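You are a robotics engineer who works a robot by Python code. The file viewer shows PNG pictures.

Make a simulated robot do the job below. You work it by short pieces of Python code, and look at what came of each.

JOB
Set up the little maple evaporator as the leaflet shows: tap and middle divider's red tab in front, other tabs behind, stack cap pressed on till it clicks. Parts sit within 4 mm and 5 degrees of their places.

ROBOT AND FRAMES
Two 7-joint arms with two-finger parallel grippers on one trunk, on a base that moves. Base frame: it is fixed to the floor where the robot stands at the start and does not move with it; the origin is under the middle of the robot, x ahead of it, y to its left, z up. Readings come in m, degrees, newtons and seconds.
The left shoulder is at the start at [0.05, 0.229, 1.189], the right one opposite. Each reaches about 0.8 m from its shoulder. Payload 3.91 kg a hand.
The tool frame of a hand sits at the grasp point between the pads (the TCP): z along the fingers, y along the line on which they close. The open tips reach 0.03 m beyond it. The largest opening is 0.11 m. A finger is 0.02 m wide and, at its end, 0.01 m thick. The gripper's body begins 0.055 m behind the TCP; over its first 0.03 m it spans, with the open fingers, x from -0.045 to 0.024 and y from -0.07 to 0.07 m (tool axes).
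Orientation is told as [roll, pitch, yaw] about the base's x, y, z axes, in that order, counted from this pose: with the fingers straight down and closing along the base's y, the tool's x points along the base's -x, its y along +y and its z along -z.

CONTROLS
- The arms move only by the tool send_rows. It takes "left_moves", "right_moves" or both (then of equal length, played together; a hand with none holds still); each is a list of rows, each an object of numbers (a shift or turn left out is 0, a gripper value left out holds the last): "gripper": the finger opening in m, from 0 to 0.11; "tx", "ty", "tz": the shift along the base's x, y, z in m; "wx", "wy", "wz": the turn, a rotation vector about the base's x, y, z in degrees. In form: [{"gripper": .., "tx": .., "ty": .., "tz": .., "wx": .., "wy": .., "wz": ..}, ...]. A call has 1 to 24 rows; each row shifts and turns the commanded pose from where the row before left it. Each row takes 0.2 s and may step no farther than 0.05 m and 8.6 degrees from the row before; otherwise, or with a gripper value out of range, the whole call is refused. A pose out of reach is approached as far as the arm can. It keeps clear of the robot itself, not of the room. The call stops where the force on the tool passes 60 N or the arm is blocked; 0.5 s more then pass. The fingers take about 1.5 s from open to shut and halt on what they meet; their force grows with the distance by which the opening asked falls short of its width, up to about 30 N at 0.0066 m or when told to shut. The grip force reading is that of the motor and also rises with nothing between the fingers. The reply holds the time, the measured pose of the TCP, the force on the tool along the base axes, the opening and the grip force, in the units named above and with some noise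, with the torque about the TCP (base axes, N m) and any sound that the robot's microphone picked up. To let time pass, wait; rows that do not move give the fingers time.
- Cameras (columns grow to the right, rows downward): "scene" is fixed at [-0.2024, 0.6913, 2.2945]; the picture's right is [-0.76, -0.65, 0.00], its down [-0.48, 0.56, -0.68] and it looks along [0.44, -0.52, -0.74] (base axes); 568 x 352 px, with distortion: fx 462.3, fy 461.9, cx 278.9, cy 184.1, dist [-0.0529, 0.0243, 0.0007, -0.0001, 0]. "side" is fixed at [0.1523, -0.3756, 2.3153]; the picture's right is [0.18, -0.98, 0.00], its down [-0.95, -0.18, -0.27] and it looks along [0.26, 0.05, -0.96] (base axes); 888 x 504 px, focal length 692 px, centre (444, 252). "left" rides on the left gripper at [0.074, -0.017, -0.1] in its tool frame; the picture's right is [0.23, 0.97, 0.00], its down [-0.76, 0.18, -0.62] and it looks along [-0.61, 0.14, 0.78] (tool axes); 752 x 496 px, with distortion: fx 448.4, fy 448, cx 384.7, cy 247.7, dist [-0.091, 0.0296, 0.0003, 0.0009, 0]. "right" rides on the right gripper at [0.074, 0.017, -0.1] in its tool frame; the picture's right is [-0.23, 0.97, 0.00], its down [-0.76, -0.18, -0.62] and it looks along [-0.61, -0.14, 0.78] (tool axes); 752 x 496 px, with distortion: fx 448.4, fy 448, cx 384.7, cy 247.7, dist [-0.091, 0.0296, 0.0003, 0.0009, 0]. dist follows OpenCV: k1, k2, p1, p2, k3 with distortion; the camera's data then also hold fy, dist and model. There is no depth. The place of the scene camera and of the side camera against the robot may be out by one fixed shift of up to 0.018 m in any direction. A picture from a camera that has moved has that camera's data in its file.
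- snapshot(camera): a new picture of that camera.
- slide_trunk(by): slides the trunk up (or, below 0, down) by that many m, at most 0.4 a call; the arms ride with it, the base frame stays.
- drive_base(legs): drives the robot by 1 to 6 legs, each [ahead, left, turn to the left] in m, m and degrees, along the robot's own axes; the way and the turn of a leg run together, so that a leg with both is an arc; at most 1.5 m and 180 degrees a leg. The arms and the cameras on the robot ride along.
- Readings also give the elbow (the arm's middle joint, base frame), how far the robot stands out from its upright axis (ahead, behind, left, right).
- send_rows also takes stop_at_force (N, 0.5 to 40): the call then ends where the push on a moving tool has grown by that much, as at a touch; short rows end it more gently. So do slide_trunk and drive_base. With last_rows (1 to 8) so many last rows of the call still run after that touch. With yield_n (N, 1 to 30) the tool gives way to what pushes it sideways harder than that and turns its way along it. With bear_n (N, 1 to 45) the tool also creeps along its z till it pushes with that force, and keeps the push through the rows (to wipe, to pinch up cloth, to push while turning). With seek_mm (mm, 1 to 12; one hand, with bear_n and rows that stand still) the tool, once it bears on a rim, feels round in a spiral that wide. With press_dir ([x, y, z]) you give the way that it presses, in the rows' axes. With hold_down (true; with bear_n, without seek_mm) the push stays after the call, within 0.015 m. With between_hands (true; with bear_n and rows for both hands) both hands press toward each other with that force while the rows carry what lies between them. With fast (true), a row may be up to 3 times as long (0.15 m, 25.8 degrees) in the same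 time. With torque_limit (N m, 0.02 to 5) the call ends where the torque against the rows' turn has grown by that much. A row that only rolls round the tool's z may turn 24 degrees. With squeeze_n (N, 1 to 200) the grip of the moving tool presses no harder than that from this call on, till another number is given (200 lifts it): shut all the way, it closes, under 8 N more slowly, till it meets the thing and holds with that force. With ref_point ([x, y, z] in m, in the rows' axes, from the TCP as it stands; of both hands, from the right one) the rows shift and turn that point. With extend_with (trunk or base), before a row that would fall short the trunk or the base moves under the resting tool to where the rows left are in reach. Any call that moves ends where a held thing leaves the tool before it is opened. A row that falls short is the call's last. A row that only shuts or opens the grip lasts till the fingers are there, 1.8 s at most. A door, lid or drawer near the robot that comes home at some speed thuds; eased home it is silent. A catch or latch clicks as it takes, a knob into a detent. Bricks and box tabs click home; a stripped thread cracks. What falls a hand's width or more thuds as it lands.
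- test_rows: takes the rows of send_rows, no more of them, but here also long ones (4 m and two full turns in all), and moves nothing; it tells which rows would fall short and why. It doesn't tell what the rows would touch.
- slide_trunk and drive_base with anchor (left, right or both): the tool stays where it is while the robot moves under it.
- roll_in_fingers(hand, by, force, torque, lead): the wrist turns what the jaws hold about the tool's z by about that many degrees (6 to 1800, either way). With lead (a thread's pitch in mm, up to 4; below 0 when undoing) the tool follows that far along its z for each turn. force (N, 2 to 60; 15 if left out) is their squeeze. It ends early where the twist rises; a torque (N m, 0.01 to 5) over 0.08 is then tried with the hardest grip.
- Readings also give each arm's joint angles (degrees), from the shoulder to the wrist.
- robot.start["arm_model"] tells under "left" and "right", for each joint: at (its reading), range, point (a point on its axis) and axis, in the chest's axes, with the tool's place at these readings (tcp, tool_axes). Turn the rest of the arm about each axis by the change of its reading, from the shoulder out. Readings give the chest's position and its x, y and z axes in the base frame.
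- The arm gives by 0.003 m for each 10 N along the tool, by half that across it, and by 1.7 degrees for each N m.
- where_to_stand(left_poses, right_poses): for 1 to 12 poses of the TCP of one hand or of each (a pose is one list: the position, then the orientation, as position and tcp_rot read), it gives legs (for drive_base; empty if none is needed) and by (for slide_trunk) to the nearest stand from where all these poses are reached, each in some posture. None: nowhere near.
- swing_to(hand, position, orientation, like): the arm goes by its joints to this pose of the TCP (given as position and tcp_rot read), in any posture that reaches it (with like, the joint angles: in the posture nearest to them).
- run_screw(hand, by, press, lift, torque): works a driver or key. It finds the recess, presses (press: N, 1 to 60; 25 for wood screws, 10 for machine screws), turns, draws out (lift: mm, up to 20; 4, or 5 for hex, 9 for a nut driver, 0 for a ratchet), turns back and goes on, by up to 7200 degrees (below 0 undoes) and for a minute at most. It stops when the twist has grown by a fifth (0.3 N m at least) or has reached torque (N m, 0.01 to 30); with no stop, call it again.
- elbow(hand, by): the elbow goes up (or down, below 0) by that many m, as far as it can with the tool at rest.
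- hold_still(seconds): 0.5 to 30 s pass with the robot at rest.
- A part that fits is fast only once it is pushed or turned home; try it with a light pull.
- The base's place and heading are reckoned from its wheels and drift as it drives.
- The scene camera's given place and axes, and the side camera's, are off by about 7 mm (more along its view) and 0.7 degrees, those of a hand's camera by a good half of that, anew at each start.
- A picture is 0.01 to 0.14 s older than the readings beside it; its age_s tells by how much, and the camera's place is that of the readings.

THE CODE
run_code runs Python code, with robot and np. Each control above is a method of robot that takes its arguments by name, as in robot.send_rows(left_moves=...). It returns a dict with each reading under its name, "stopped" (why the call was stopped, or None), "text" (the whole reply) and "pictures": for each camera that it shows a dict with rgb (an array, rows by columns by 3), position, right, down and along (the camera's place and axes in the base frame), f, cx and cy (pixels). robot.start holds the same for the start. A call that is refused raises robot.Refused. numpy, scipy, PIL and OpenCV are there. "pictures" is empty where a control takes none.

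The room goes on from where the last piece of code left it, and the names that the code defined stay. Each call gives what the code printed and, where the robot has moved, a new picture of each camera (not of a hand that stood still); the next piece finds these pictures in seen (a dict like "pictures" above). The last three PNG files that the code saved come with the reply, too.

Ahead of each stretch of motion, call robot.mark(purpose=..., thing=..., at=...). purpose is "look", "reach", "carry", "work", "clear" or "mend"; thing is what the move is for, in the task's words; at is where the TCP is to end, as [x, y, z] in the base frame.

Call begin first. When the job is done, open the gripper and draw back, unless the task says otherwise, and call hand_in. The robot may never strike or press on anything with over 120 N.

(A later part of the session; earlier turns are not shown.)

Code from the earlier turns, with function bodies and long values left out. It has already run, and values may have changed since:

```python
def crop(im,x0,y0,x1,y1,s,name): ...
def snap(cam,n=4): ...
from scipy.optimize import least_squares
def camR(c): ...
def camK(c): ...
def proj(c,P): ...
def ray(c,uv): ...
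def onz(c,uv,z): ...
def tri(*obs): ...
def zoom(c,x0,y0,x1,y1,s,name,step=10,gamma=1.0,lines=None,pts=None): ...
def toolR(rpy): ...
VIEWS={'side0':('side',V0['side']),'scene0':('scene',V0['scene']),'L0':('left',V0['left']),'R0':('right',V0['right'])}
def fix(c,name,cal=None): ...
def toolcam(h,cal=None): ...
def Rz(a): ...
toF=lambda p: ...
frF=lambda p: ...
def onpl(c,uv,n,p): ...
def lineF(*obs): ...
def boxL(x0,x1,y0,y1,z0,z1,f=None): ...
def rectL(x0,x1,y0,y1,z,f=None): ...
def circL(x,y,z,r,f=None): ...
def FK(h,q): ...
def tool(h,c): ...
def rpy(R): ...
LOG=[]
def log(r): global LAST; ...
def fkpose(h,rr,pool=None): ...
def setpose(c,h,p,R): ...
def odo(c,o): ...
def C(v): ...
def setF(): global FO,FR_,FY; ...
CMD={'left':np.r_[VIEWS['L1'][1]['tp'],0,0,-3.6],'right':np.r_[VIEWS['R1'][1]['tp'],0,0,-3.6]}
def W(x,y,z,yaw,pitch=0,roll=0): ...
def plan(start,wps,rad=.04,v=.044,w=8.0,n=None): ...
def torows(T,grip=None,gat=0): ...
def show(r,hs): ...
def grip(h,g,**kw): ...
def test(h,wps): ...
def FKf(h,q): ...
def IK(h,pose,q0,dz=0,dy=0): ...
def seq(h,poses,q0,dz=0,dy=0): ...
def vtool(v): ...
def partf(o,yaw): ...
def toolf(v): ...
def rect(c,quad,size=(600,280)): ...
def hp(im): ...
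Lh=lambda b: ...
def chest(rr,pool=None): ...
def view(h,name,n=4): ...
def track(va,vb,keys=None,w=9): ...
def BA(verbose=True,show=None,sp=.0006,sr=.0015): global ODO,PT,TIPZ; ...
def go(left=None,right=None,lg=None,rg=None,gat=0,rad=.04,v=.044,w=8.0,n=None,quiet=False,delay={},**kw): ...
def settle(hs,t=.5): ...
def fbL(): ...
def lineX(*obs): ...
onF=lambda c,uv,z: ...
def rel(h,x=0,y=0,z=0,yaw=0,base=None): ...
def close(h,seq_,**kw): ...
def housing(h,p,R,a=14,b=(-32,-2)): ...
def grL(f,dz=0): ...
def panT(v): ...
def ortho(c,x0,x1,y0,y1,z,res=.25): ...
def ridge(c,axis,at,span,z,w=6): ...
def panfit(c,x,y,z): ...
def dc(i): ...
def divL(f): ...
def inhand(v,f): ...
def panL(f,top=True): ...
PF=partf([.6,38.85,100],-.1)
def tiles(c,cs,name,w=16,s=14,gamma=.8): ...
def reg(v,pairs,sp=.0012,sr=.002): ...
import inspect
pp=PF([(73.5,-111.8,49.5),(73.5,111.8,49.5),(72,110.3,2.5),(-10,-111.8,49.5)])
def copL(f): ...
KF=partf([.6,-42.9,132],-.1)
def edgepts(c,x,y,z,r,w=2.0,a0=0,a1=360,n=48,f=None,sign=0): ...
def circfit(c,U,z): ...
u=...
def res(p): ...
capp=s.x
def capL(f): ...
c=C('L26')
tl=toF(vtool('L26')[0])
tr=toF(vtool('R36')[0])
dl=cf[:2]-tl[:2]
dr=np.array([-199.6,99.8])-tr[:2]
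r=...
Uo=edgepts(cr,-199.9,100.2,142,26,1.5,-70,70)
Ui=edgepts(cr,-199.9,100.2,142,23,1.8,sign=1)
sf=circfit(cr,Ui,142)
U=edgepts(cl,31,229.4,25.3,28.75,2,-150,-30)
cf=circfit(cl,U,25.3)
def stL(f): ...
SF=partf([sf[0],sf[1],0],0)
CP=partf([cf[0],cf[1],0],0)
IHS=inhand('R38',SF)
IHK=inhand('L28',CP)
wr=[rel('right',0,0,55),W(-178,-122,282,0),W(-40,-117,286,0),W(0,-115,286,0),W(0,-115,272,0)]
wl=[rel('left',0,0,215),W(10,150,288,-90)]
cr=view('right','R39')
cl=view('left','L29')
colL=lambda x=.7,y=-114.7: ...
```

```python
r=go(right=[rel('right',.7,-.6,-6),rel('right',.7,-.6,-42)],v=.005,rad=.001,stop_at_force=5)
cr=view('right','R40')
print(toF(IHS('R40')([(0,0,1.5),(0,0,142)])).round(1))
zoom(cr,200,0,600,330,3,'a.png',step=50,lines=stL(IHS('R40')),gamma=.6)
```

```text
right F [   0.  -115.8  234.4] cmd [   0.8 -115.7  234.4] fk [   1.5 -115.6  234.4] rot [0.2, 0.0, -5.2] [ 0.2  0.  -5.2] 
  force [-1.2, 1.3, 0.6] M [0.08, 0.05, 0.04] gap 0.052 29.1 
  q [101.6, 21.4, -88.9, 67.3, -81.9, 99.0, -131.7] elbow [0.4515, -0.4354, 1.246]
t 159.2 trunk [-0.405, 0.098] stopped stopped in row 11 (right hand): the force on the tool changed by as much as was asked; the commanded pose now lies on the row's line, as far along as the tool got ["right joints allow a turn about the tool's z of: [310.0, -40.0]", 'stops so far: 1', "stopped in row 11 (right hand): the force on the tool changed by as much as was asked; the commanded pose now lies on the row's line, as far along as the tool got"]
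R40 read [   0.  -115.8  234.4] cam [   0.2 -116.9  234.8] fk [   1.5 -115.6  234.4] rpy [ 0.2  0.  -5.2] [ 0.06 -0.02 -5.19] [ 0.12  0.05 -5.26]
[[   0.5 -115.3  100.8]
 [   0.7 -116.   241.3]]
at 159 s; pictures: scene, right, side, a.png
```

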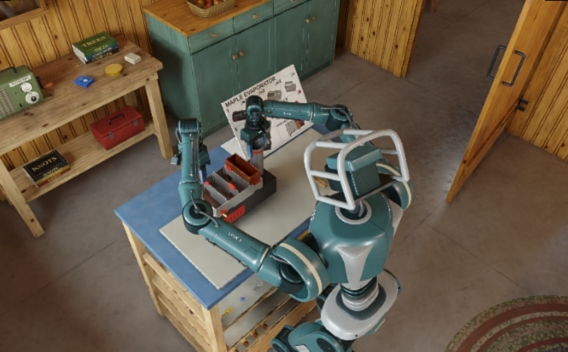

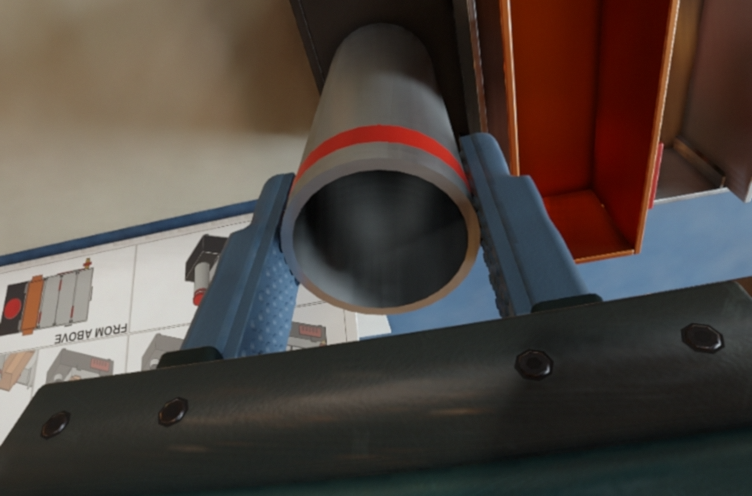

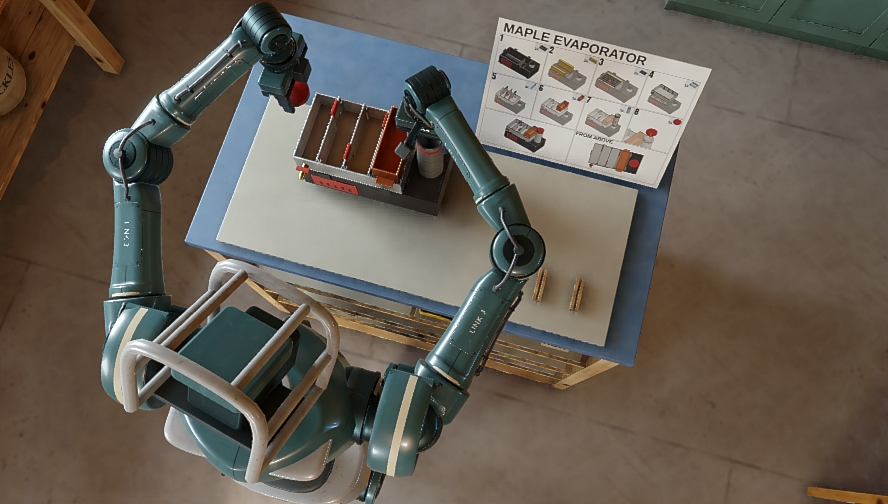

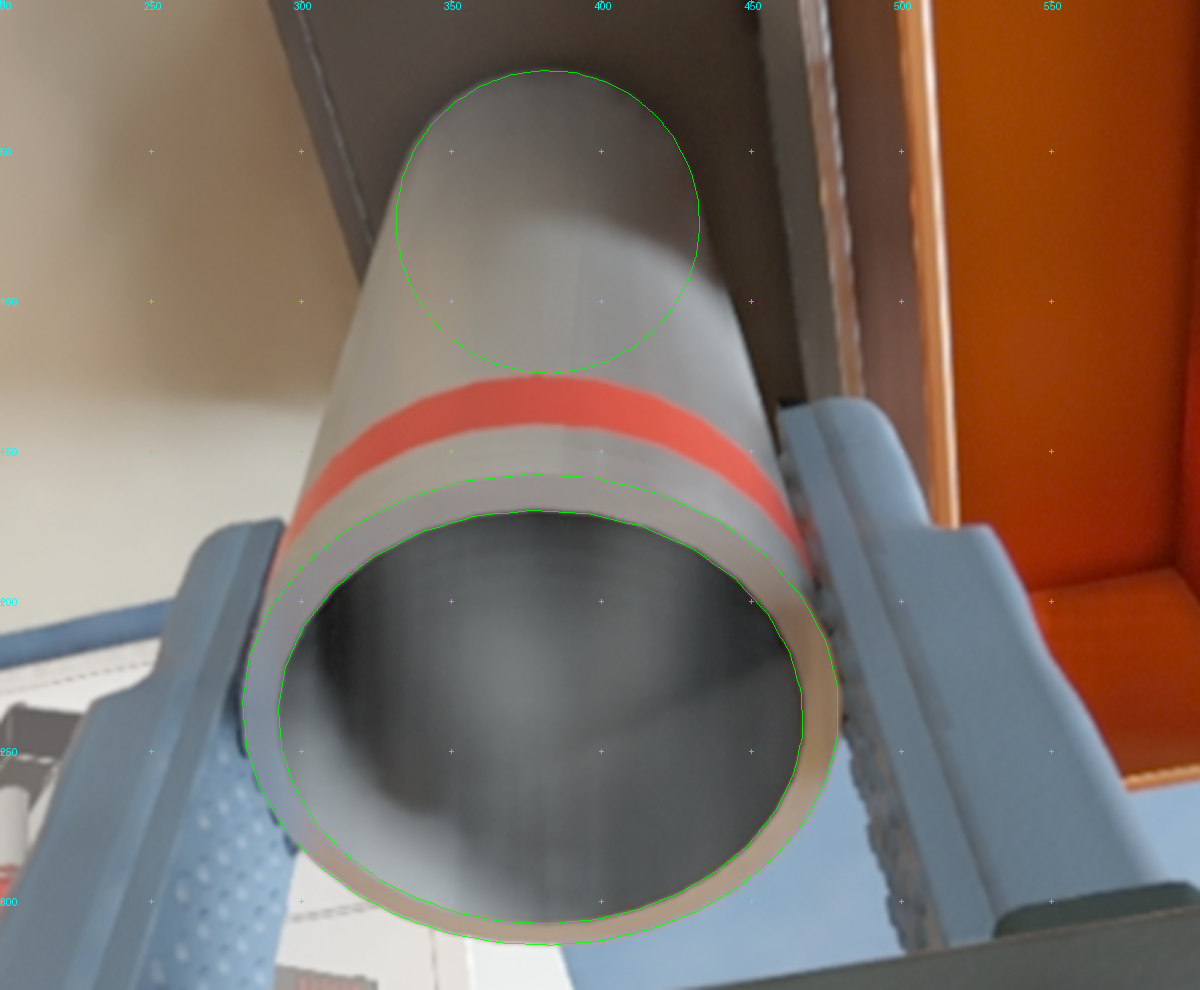

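```python
rest=W(-190,-310,275,0)
robot.mark(purpose='clear',thing='stack',at=list(rest[:3]))
close('right',[.072])
go(right=[rel('right',-85,0,38),rest],rad=.03,v=.036)
VIEWS['s12']=('side',snap('side',8))
ST=partf([.3,-115,99.3],0)
zoom(C('s12'),360,90,470,220,8,'a.png',step=20,lines=stL(ST),gamma=.7)
P=lambda p:[float(a) for a in p]
print(robot.where_to_stand(left_poses=[P(W(.3,-115,294,-90)),P(W(.3,-115,255,-90))])['text'])
seq('left',[('now',W(10,50,288,-90)),('over',W(.3,-115,294,-90)),('dn',W(.3,-115,255,-90))],LAST['left_joint angles'],0,-.1)
print(LAST['robot x, y, heading'],LAST['stands out'])
```

```text
right F [   0.1 -116.1  234.3] cmd [   0.8 -115.7  234.4] fk [   1.5 -115.6  234.4] rot [0.2, 0.0, -5.2] [ 0.2  0.  -5.2] 
  force [-1.1, 0.0, -0.3] M [-0.02, 0.02, 0.0] gap 0.0719 0.1 
  q [101.6, 21.4, -88.9, 67.3, -81.9, 99.0, -131.8] elbow [0.4515, -0.4354, 1.246]
t 160.3 trunk [-0.405, 0.098] stopped None ['left_mean force: [0.07, 0.04, -0.52]', 'right_mean force: [0.01, 0.15, 0.52]', "right joints allow a turn about the tool's z of: [310.0, -40.0]", 'stops so far: 1']
right F [-189.8 -307.8  274.5] cmd [-190. -310.  275.] fk [-188.8 -308.3  275. ] rot [-0.1, -0.1, -5.2] [ 0.  0. -5.] 
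  force [0.4, 0.4, 0.1] M [0.02, -0.02, -0.01] gap 0.0719 0.1 
  q [107.6, 69.6, -80.5, 116.4, -72.3, 110.3, -128.1] elbow [0.2685, -0.6149, 1.2251]
t 162.9 trunk [-0.405, 0.098] stopped None ["right joints allow a turn about the tool's z of: [300.0, -40.0]", 'stops so far: 1']
legs: [[-0.075, 0.0, 0.0], [0.0, 0.0, -60.0]]
by: 0.0
  now        [ 111.   19.  -97.   58.  107. -100.  -53.] err 0.0 elbow [-236.  213.  419.]
  over       [ 114.   -8. -108.   37.  121.  -97.  -48.] err 0.0 elbow [-233.   68.  435.]
  dn         [ 112.   -5. -108.   43.  119.  -92.  -46.] err 0.0 elbow [-225.   82.  422.]
[0.1338, -0.0897, -3.6] [0.629, 0.295, 0.379, 0.577]
at 163 s; pictures: scene, right, side, a.png
```

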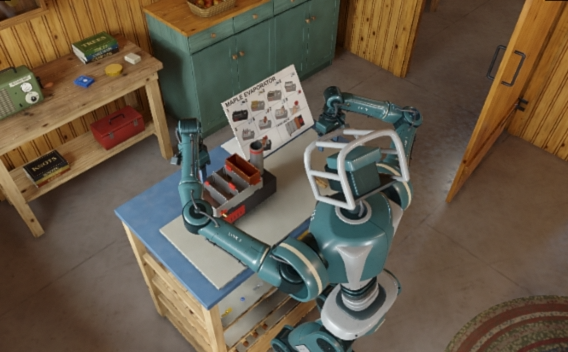

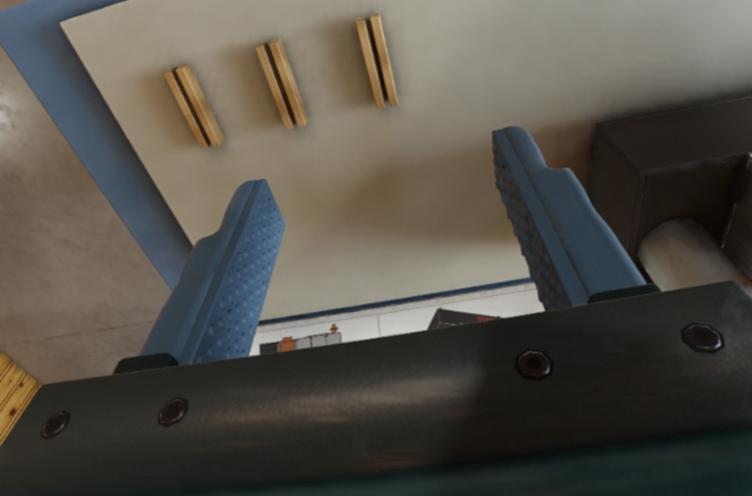

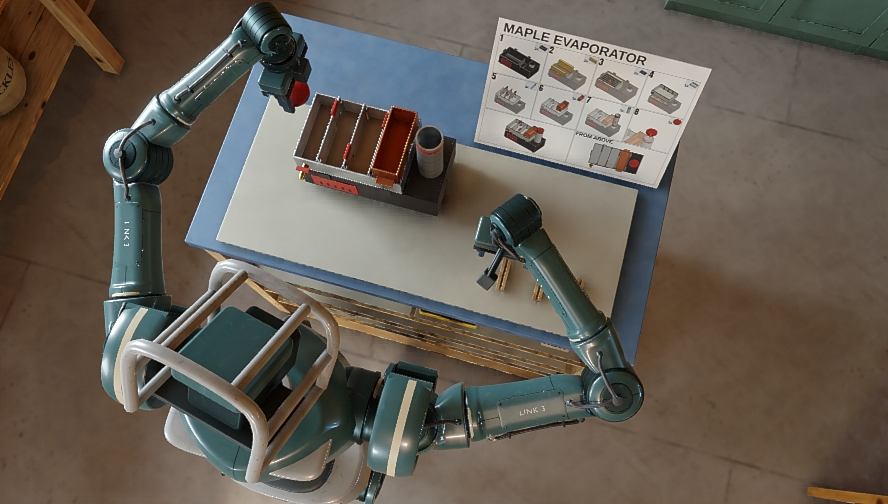

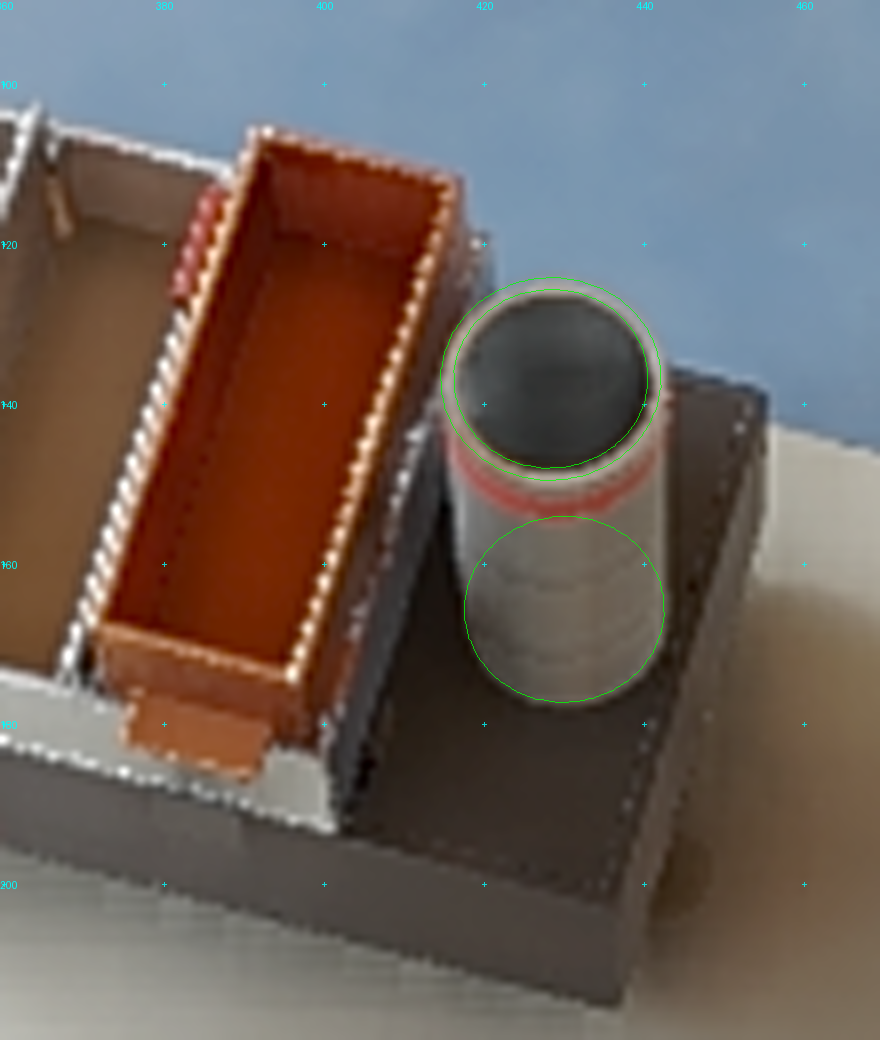

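```python
print(onF(C('s12'),(186,243),-3),onF(C('s12'),(635,366),-3))
robot.mark(purpose='carry',thing='stack cap',at=list(W(.3,-115,264,-90)[:3]))
b0=np.array(LAST['robot x, y, heading'])
r=robot.drive_base(legs=[[-0.004,-0.11,0]]); log(r)
b1=np.array(r['robot x, y, heading']); print(b0,b1,r['stopped'])
for h in CMD:
    d=CMD[h][:3]-np.r_[b0[:2],0]; CMD[h][:3]=np.r_[b1[:2],0]+Rz(b1[2]-b0[2])@d; CMD[h][5]+=b1[2]-b0[2]
show(r,['left'])
cl=view('left','L30')
zoom(cl,100,0,660,340,2,'a.png',step=50,lines=capL(IHK('L30'))+panL(PF)[:2]+copL(KF)[1:2],gamma=.8)
test('left',[W(2,-90,296,-90),W(.3,-115,296,-90),W(.3,-115,255,-90)])
```

```text
[[-274.6718  360.4617   -3.    ]] [[-273.3402 -631.1308   -3.    ]]
[ 0.1338 -0.0897 -3.6   ] [ 0.1215 -0.2023 -3.4   ] None
left F [  8.3  41.2 286.7] cmd [  7.   38.7 288. ] fk [ 10.2 149.5 288. ] rot [0.1, 0.2, -94.9] [  0.    0.  -94.8] 
  force [0.0, 0.0, -0.2] M [0.01, -0.02, 0.02] gap 0.0564 27.2 
  q [103.6, 19.1, -82.0, 57.6, 94.2, -107.3, -51.3] elbow [0.4797, 0.0898, 1.2564]
t 164.8 trunk [-0.405, 0.098] stopped None ['stops so far: 1']
L30 read [  8.3  41.2 286.7] cam [  7.6  41.  288.9] fk [ 10.2 149.5 288. ] rpy [  0.1   0.2 -94.9] [  0.07   0.2  -94.97] [  0.16   0.19 -94.83]
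left every row is in reach
at 165 s; pictures: scene, right, left, side, a.png
```

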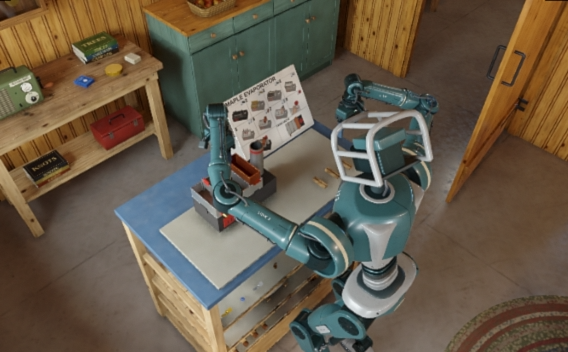

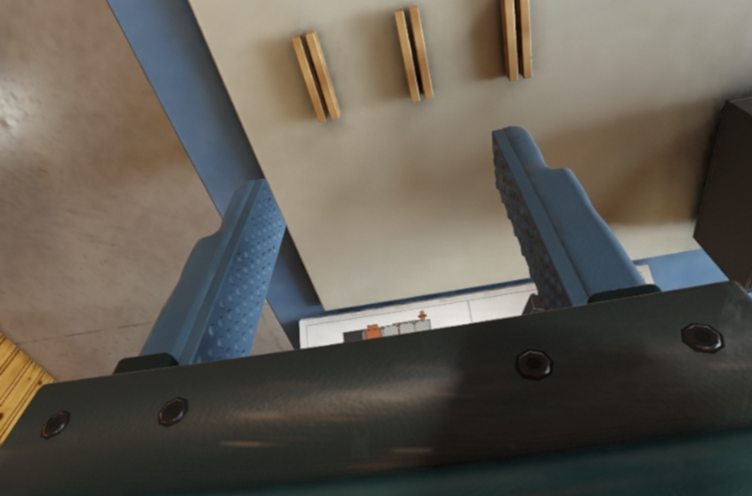

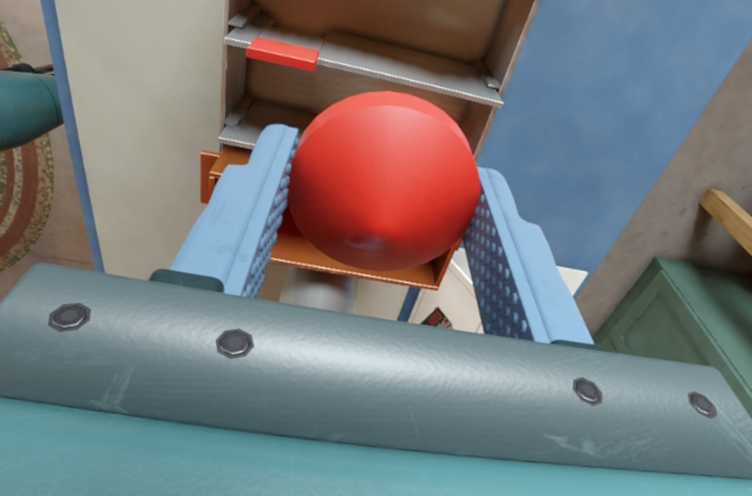

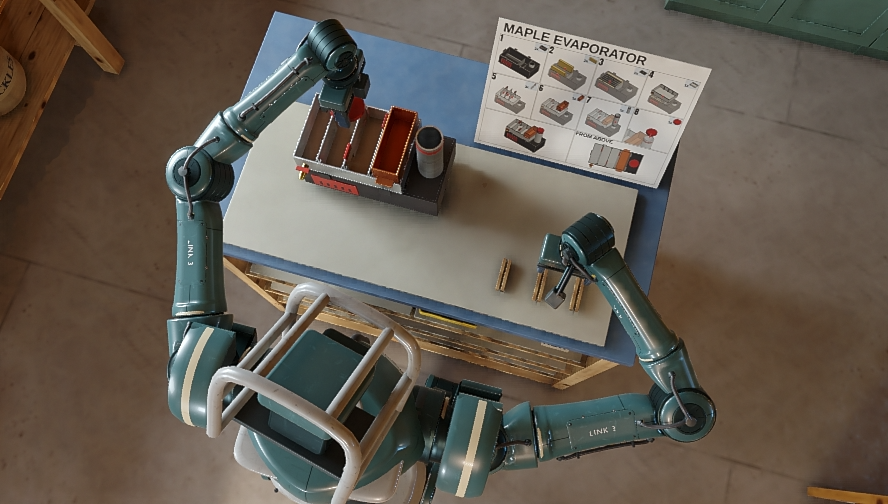

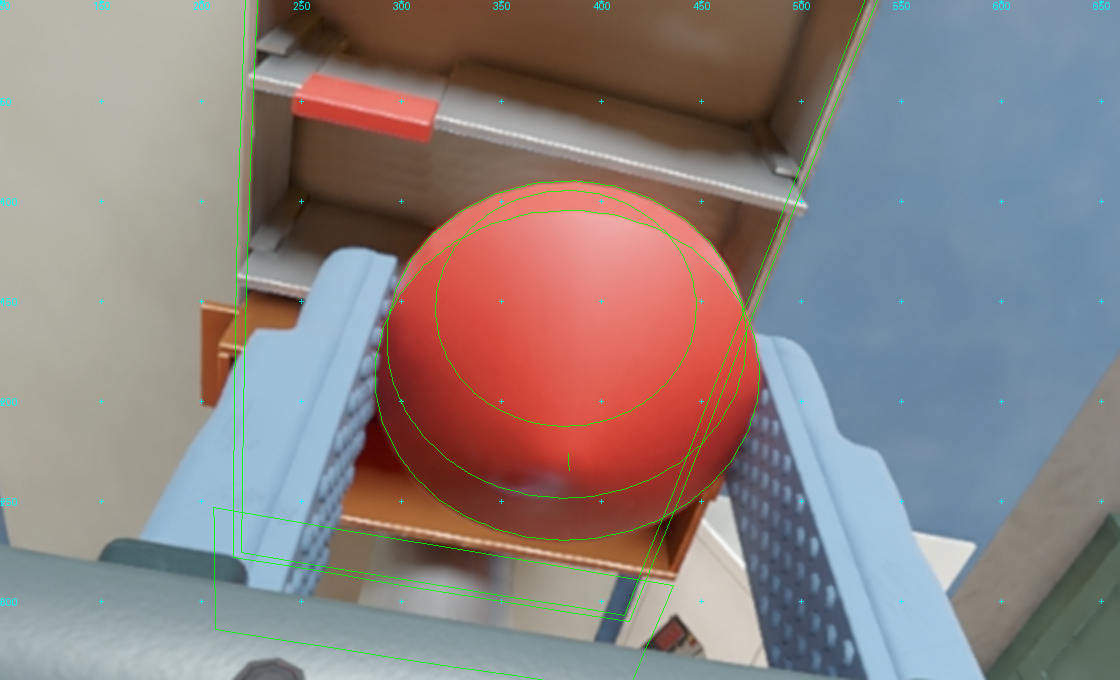

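```python
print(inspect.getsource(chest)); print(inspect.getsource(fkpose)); print(LAST['chest position'],LAST['chest axes'],LOG[-2]['chest position'],LOG[-2]['chest axes'])
_chest0=chest
def chest(r):
    c,R=_chest0(r); b=np.array(r['robot x, y, heading'])
    if abs(b[1]-b0[1])<.05: return c,R
    Q=Rz(b[2]-b0[2]); return np.r_[b[:2],0]+Q@(c-np.r_[b0[:2],0]),Q@R
cl=view('left','L30')
D2=partf([.6,44.35,103],179.9)
zoom(cl,100,0,660,340,2,'a.png',step=50,lines=capL(IHK('L30'))+panL(PF)[:2]+copL(KF)[1:2]+divL(D2),gamma=.8)
pp=np.r_[D2([(71.1,0,60),(-71.1,0,60)]),KF([(-69.5,27,57),(69.5,-27,57)])]
u=proj(cl,pp); print(u.round(1)); tiles(cl,u,'b.png')
```

```text
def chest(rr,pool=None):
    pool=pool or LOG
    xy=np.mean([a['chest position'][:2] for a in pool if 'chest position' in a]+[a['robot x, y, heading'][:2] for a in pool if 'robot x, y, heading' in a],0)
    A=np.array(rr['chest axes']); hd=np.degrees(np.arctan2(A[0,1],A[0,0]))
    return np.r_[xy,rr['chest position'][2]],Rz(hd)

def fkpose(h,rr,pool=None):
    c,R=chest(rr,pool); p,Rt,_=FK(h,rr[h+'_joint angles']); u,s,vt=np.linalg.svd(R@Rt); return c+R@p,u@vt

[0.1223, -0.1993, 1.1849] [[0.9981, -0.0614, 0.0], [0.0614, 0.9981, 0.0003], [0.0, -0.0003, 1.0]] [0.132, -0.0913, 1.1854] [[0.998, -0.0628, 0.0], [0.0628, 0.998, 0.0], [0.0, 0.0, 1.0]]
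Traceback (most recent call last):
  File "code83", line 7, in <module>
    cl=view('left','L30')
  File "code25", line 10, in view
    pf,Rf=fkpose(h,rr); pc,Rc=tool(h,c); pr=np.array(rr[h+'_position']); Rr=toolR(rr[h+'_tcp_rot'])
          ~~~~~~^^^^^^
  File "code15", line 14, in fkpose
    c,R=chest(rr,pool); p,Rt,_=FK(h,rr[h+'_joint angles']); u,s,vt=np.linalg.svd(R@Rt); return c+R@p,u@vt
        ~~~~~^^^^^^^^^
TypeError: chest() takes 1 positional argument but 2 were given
at 165 s; pictures: none, as the robot has not moved
```

```python
NLOG=len(LOG)-1
def chest(rr,pool=None): return _chest0(rr,LOG[NLOG:])
cl=view('left','L30')
D2=partf([.6,44.35,103],179.9)
zoom(cl,100,0,660,340,2,'a.png',step=50,lines=capL(IHK('L30'))+panL(PF)[:2]+copL(KF)[1:2]+divL(D2),gamma=.8)
pp=np.r_[D2([(71.1,0,60),(-71.1,0,60)]),KF([(-69.5,27,57),(69.5,-27,57)])]
u=proj(cl,pp); print(u.round(1)); tiles(cl,u,'b.png')
```

```text
L30 read [  8.3  41.2 286.7] cam [  7.6  41.  288.9] fk [  8.7  39.5 288. ] rpy [  0.1   0.2 -94.9] [  0.07   0.2  -94.97] [  0.16   0.19 -94.83]
[[222.5  36.1]
 [500.8 101.1]
 [208.2 171.2]
 [437.3 290.6]]
at 165 s; pictures: a.png, b.png
```

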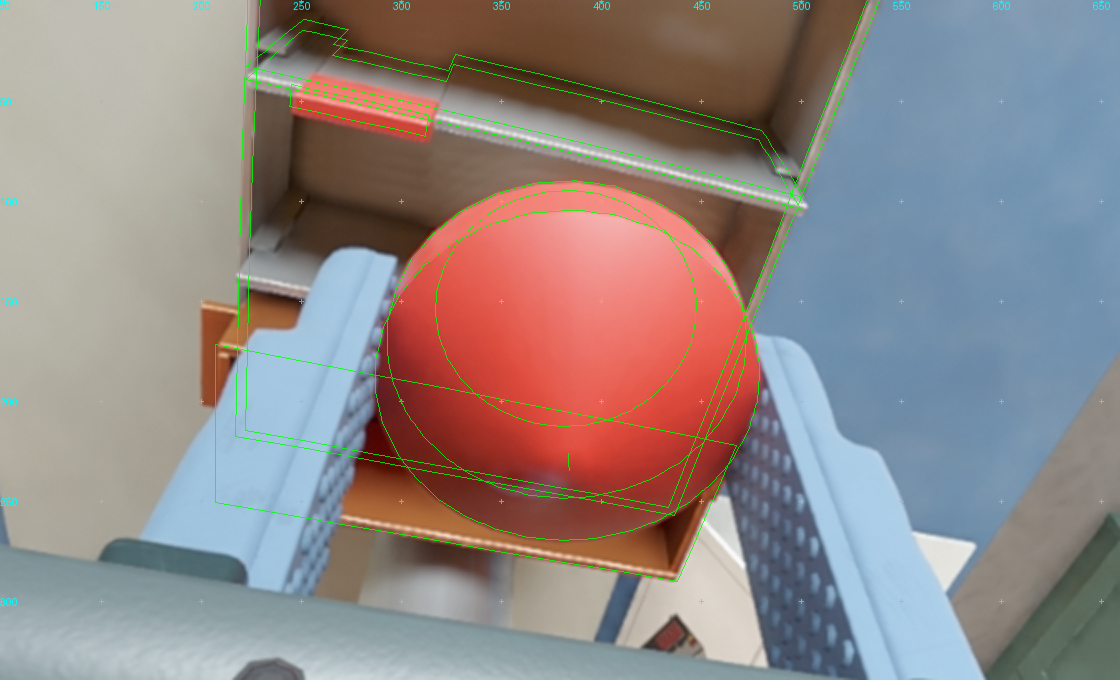

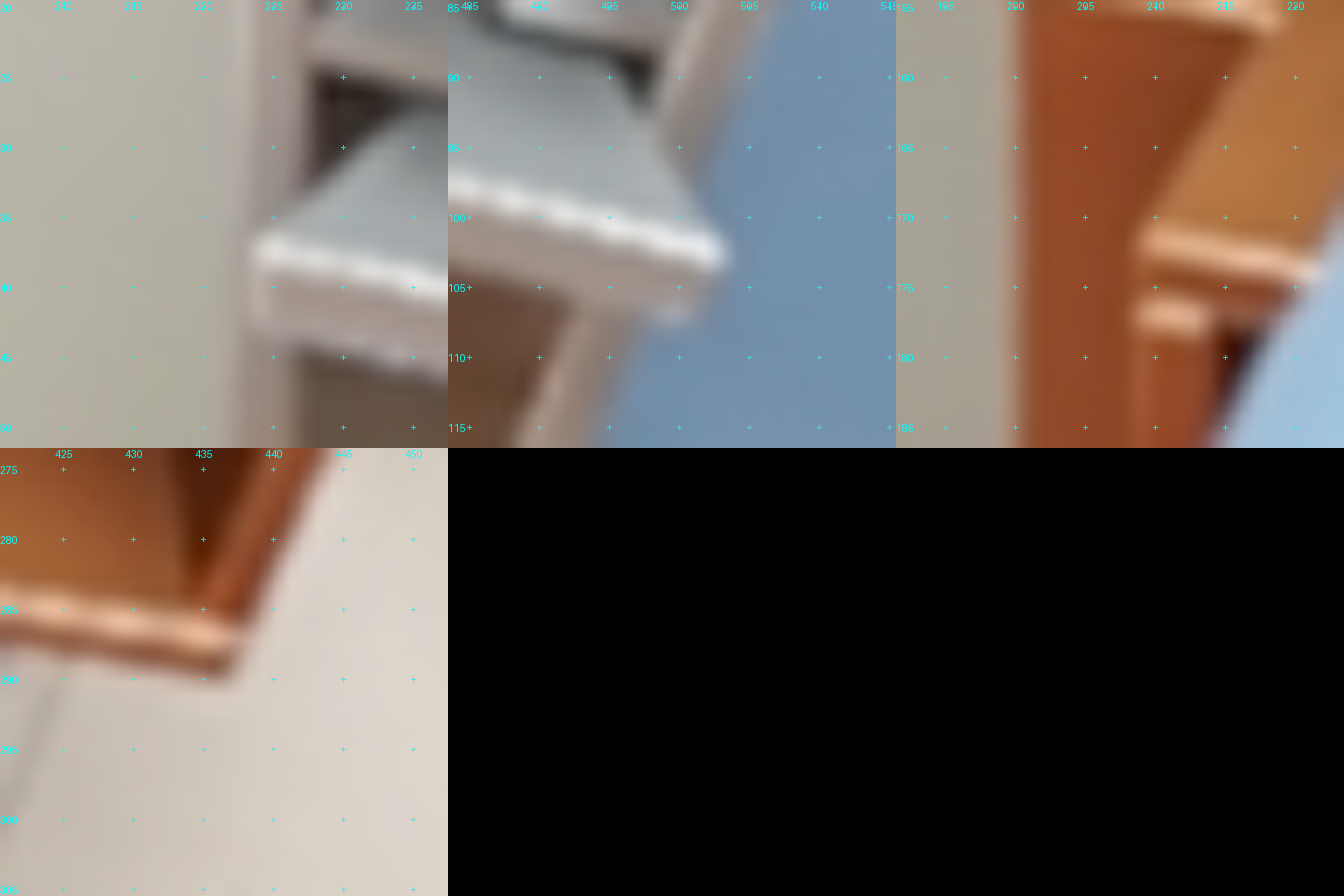

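```python
p0=toF(IHK('L30')([(0,0,1.5)]))[0]; print(p0)
dx,dy=.3-p0[0],-115.5-p0[1]
go(left=[rel('left',dx*.8,dy*.8,6),rel('left',dx,dy,5),rel('left',dx,dy,-4)],rad=.012,v=.028,quiet=True)
settle(['left'])
cl=view('left','L31')
print(toF(IHK('L31')([(0,0,1.5),(0,0,41.5)])).round(1))
zoom(cl,200,0,580,300,3,'a.png',step=50,lines=capL(IHK('L31'))[:2]+stL(ST)+copL(KF)[1:2],gamma=.8)
zoom(cl,300,30,470,130,8,'b.png',step=10,gamma=.7)
VIEWS['s13']=('side',snap('side',8))
zoom(C('s13'),395,100,465,185,12,'c.png',step=20,lines=stL(ST)[:1]+capL(IHK('L31'))[:2],gamma=.7)
```

```text
[  8.4045  40.8102 251.6796]
left F [   0.  -114.8  284.6] cmd [  -1.1 -117.6  284. ] fk [  -0.4 -116.3  285. ] rot [0.1, 0.2, -94.9] [  0.    0.  -94.8] 
  force [0.0, 0.8, -0.6] M [0.03, 0.04, -0.01] gap 0.0564 27.4 
  q [104.3, -4.6, -81.8, 40.5, 94.0, -105.4, -44.7] elbow [0.4798, -0.0381, 1.2647]
t 167.3 trunk [-0.405, 0.098] stopped None ['left_mean force: [0.23, 0.25, -0.77]', 'right_mean force: [-0.29, -0.21, -0.17]', 'stops so far: 1']
L31 read [   0.  -114.8  284.6] cam [   0.3 -114.   285.3] fk [  -0.4 -116.3  285. ] rpy [  0.1   0.2 -94.9] [  0.07   0.25 -94.85] [  0.04   0.15 -94.87]
[[  -0.  -114.8  248.8]
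 [  -0.  -114.8  288.8]]
at 167 s; pictures: scene, left, side, a.png, b.png, c.png
```

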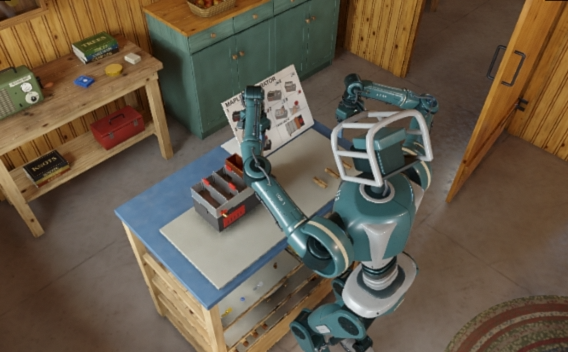

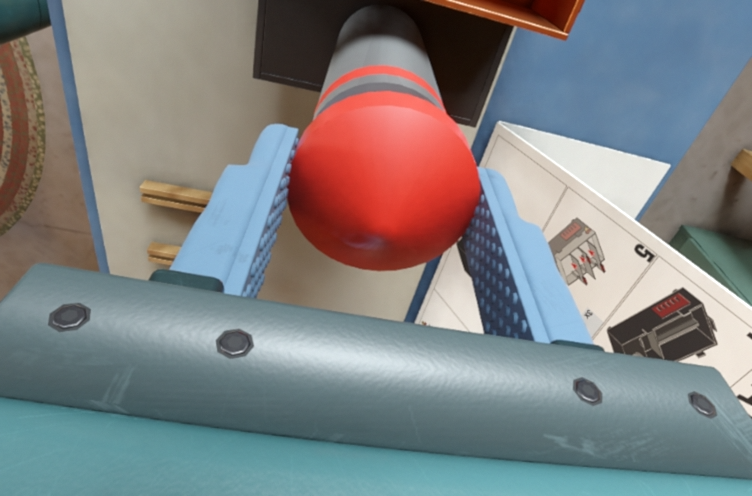

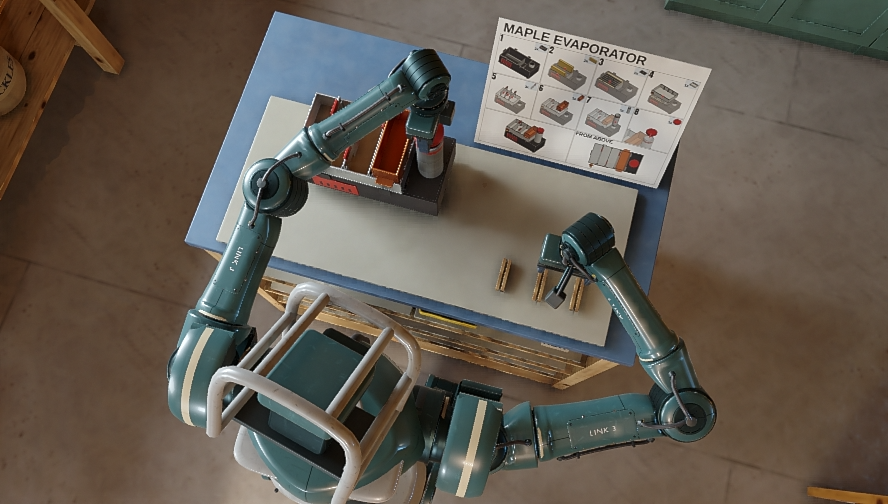

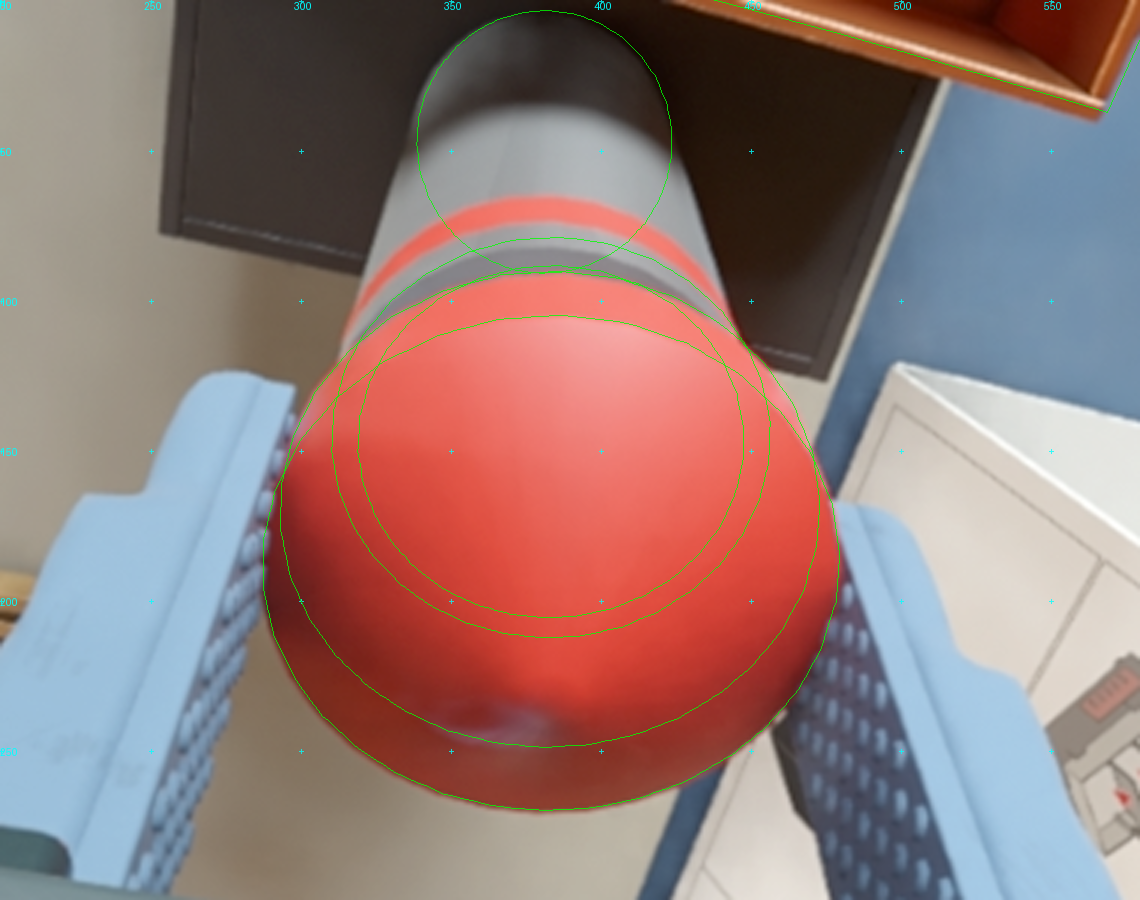

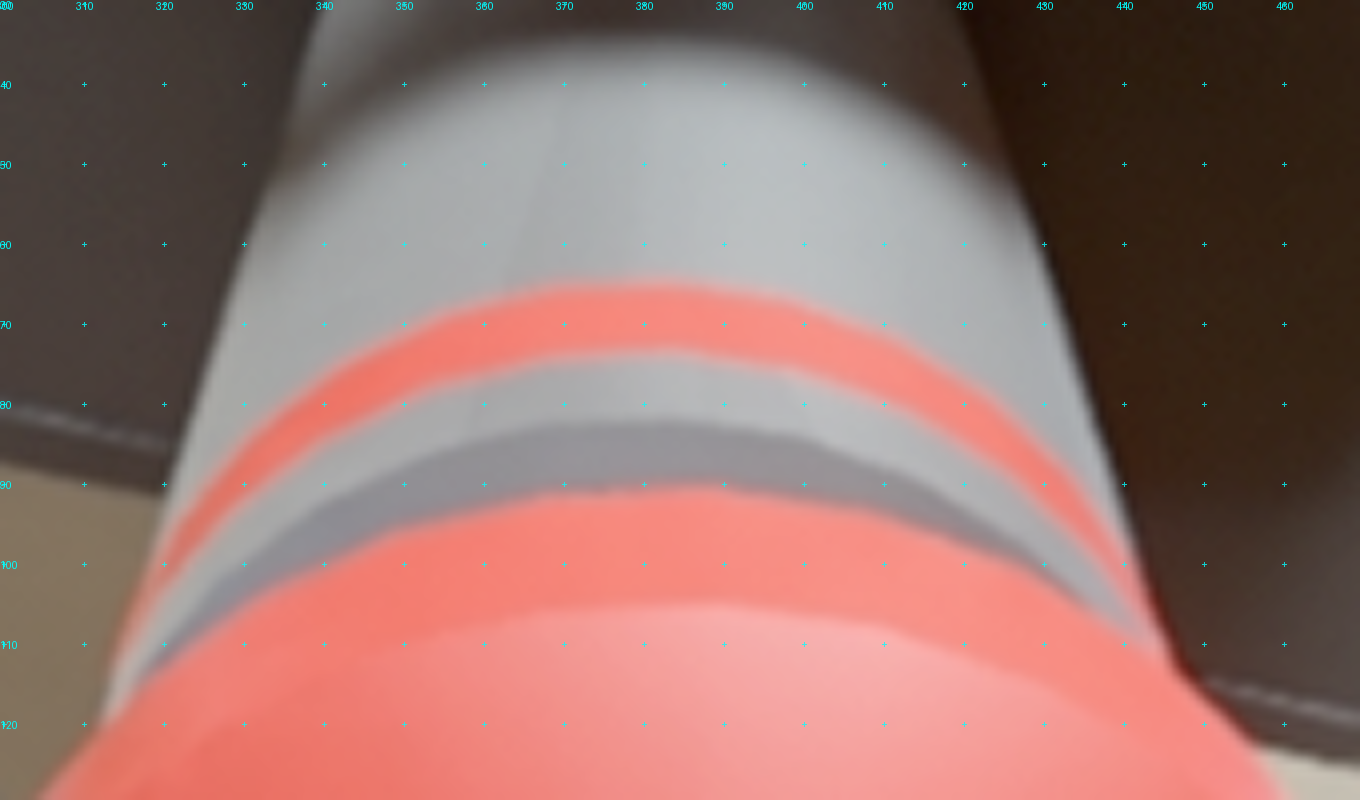

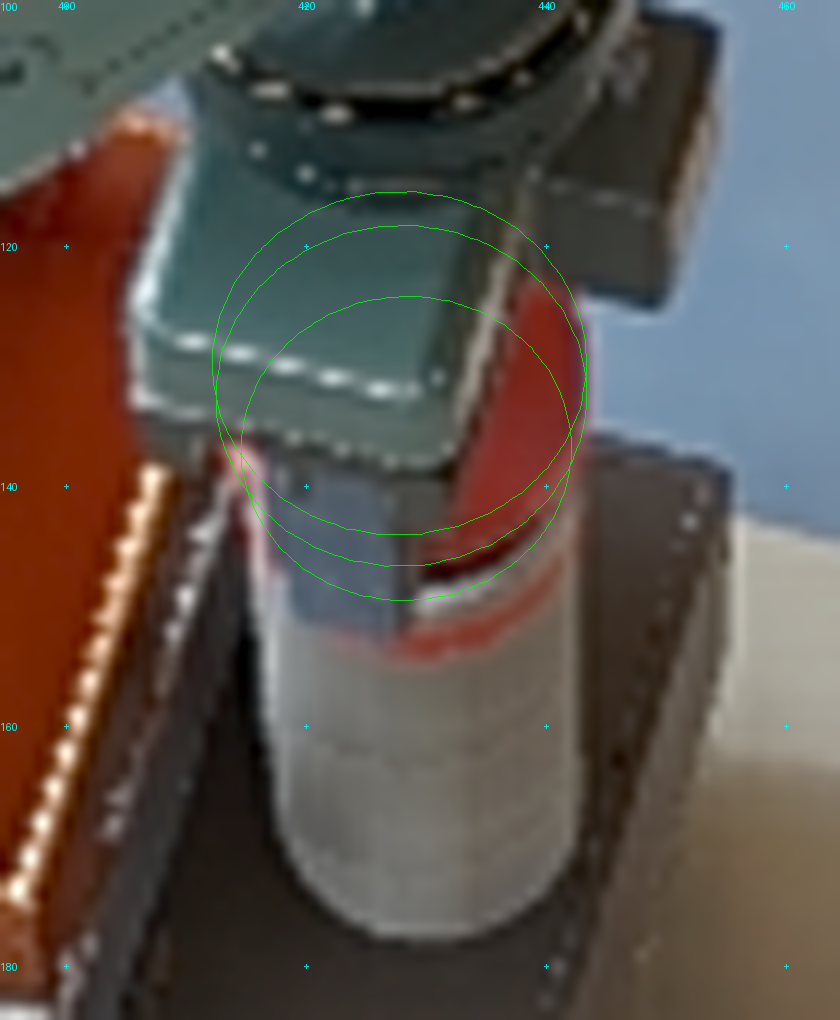

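```python
cl=C('L31'); U=edgepts(cl,-.4,-116,241.3,26.1,1.0,45,140,30,sign=1)
Pp=np.array([onF(cl,u,241.3)[0] for u in U])[:,:2]
s=least_squares(lambda p:np.linalg.norm(Pp-p,axis=1)-26.1,[0,-115],loss='soft_l1',f_scale=.15)
p0=toF(IHK('L31')([(0,0,1.5)]))[0]; dx,dy=s.x-p0[:2]; print(len(U),s.x,np.median(abs(s.fun)),dx,dy)
assert abs(dx)<2.5 and abs(dy)<2.5
r=go(left=[rel('left',dx,dy,-4.5),rel('left',dx,dy,-23)],v=.003,rad=.001,stop_at_force=6)
cl=view('left','L32')
print(toF(IHK('L32')([(0,0,1.5),(0,0,13.8)])).round(1))
zoom(cl,200,0,580,300,3,'a.png',step=50,lines=capL(IHK('L32'))[:2]+stL(ST),gamma=.8)
```

```text
30 [  -0.5301 -116.4118] 0.05910504751216905 -0.4868223258419405 -1.5994801433210455
left F [   0.1 -115.3  266.5] cmd [  -0.1 -116.7  266.8] fk [  -0.3 -118.   267. ] rot [0.1, 0.2, -94.8] [  0.1   0.2 -94.8] 
  force [-0.4, 0.3, 0.5] M [0.03, 0.01, 0.01] gap 0.0564 27.1 
  q [102.3, -3.7, -81.9, 43.1, 93.0, -103.9, -43.3] elbow [0.4849, -0.0344, 1.2523]
t 169.6 trunk [-0.406, 0.097] stopped stopped in row 9 (left hand): the force on the tool changed by as much as was asked; the commanded pose now lies on the row's line, as far along as the tool got ["left joints allow a turn about the tool's z of: [120.0, -210.0]", 'stops so far: 1', "stopped in row 9 (left hand): the force on the tool changed by as much as was asked; the commanded pose now lies on the row's line, as far along as the tool got"]
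L32 read [   0.1 -115.3  266.5] cam [  -0.5 -116.5  266.7] fk [  -0.3 -118.   267. ] rpy [  0.1   0.2 -94.8] [  0.     0.22 -94.9 ] [  0.15   0.16 -94.83]
[[  -0.2 -116.4  230.6]
 [  -0.2 -116.4  242.9]]
at 170 s; pictures: scene, left, side, a.png
```

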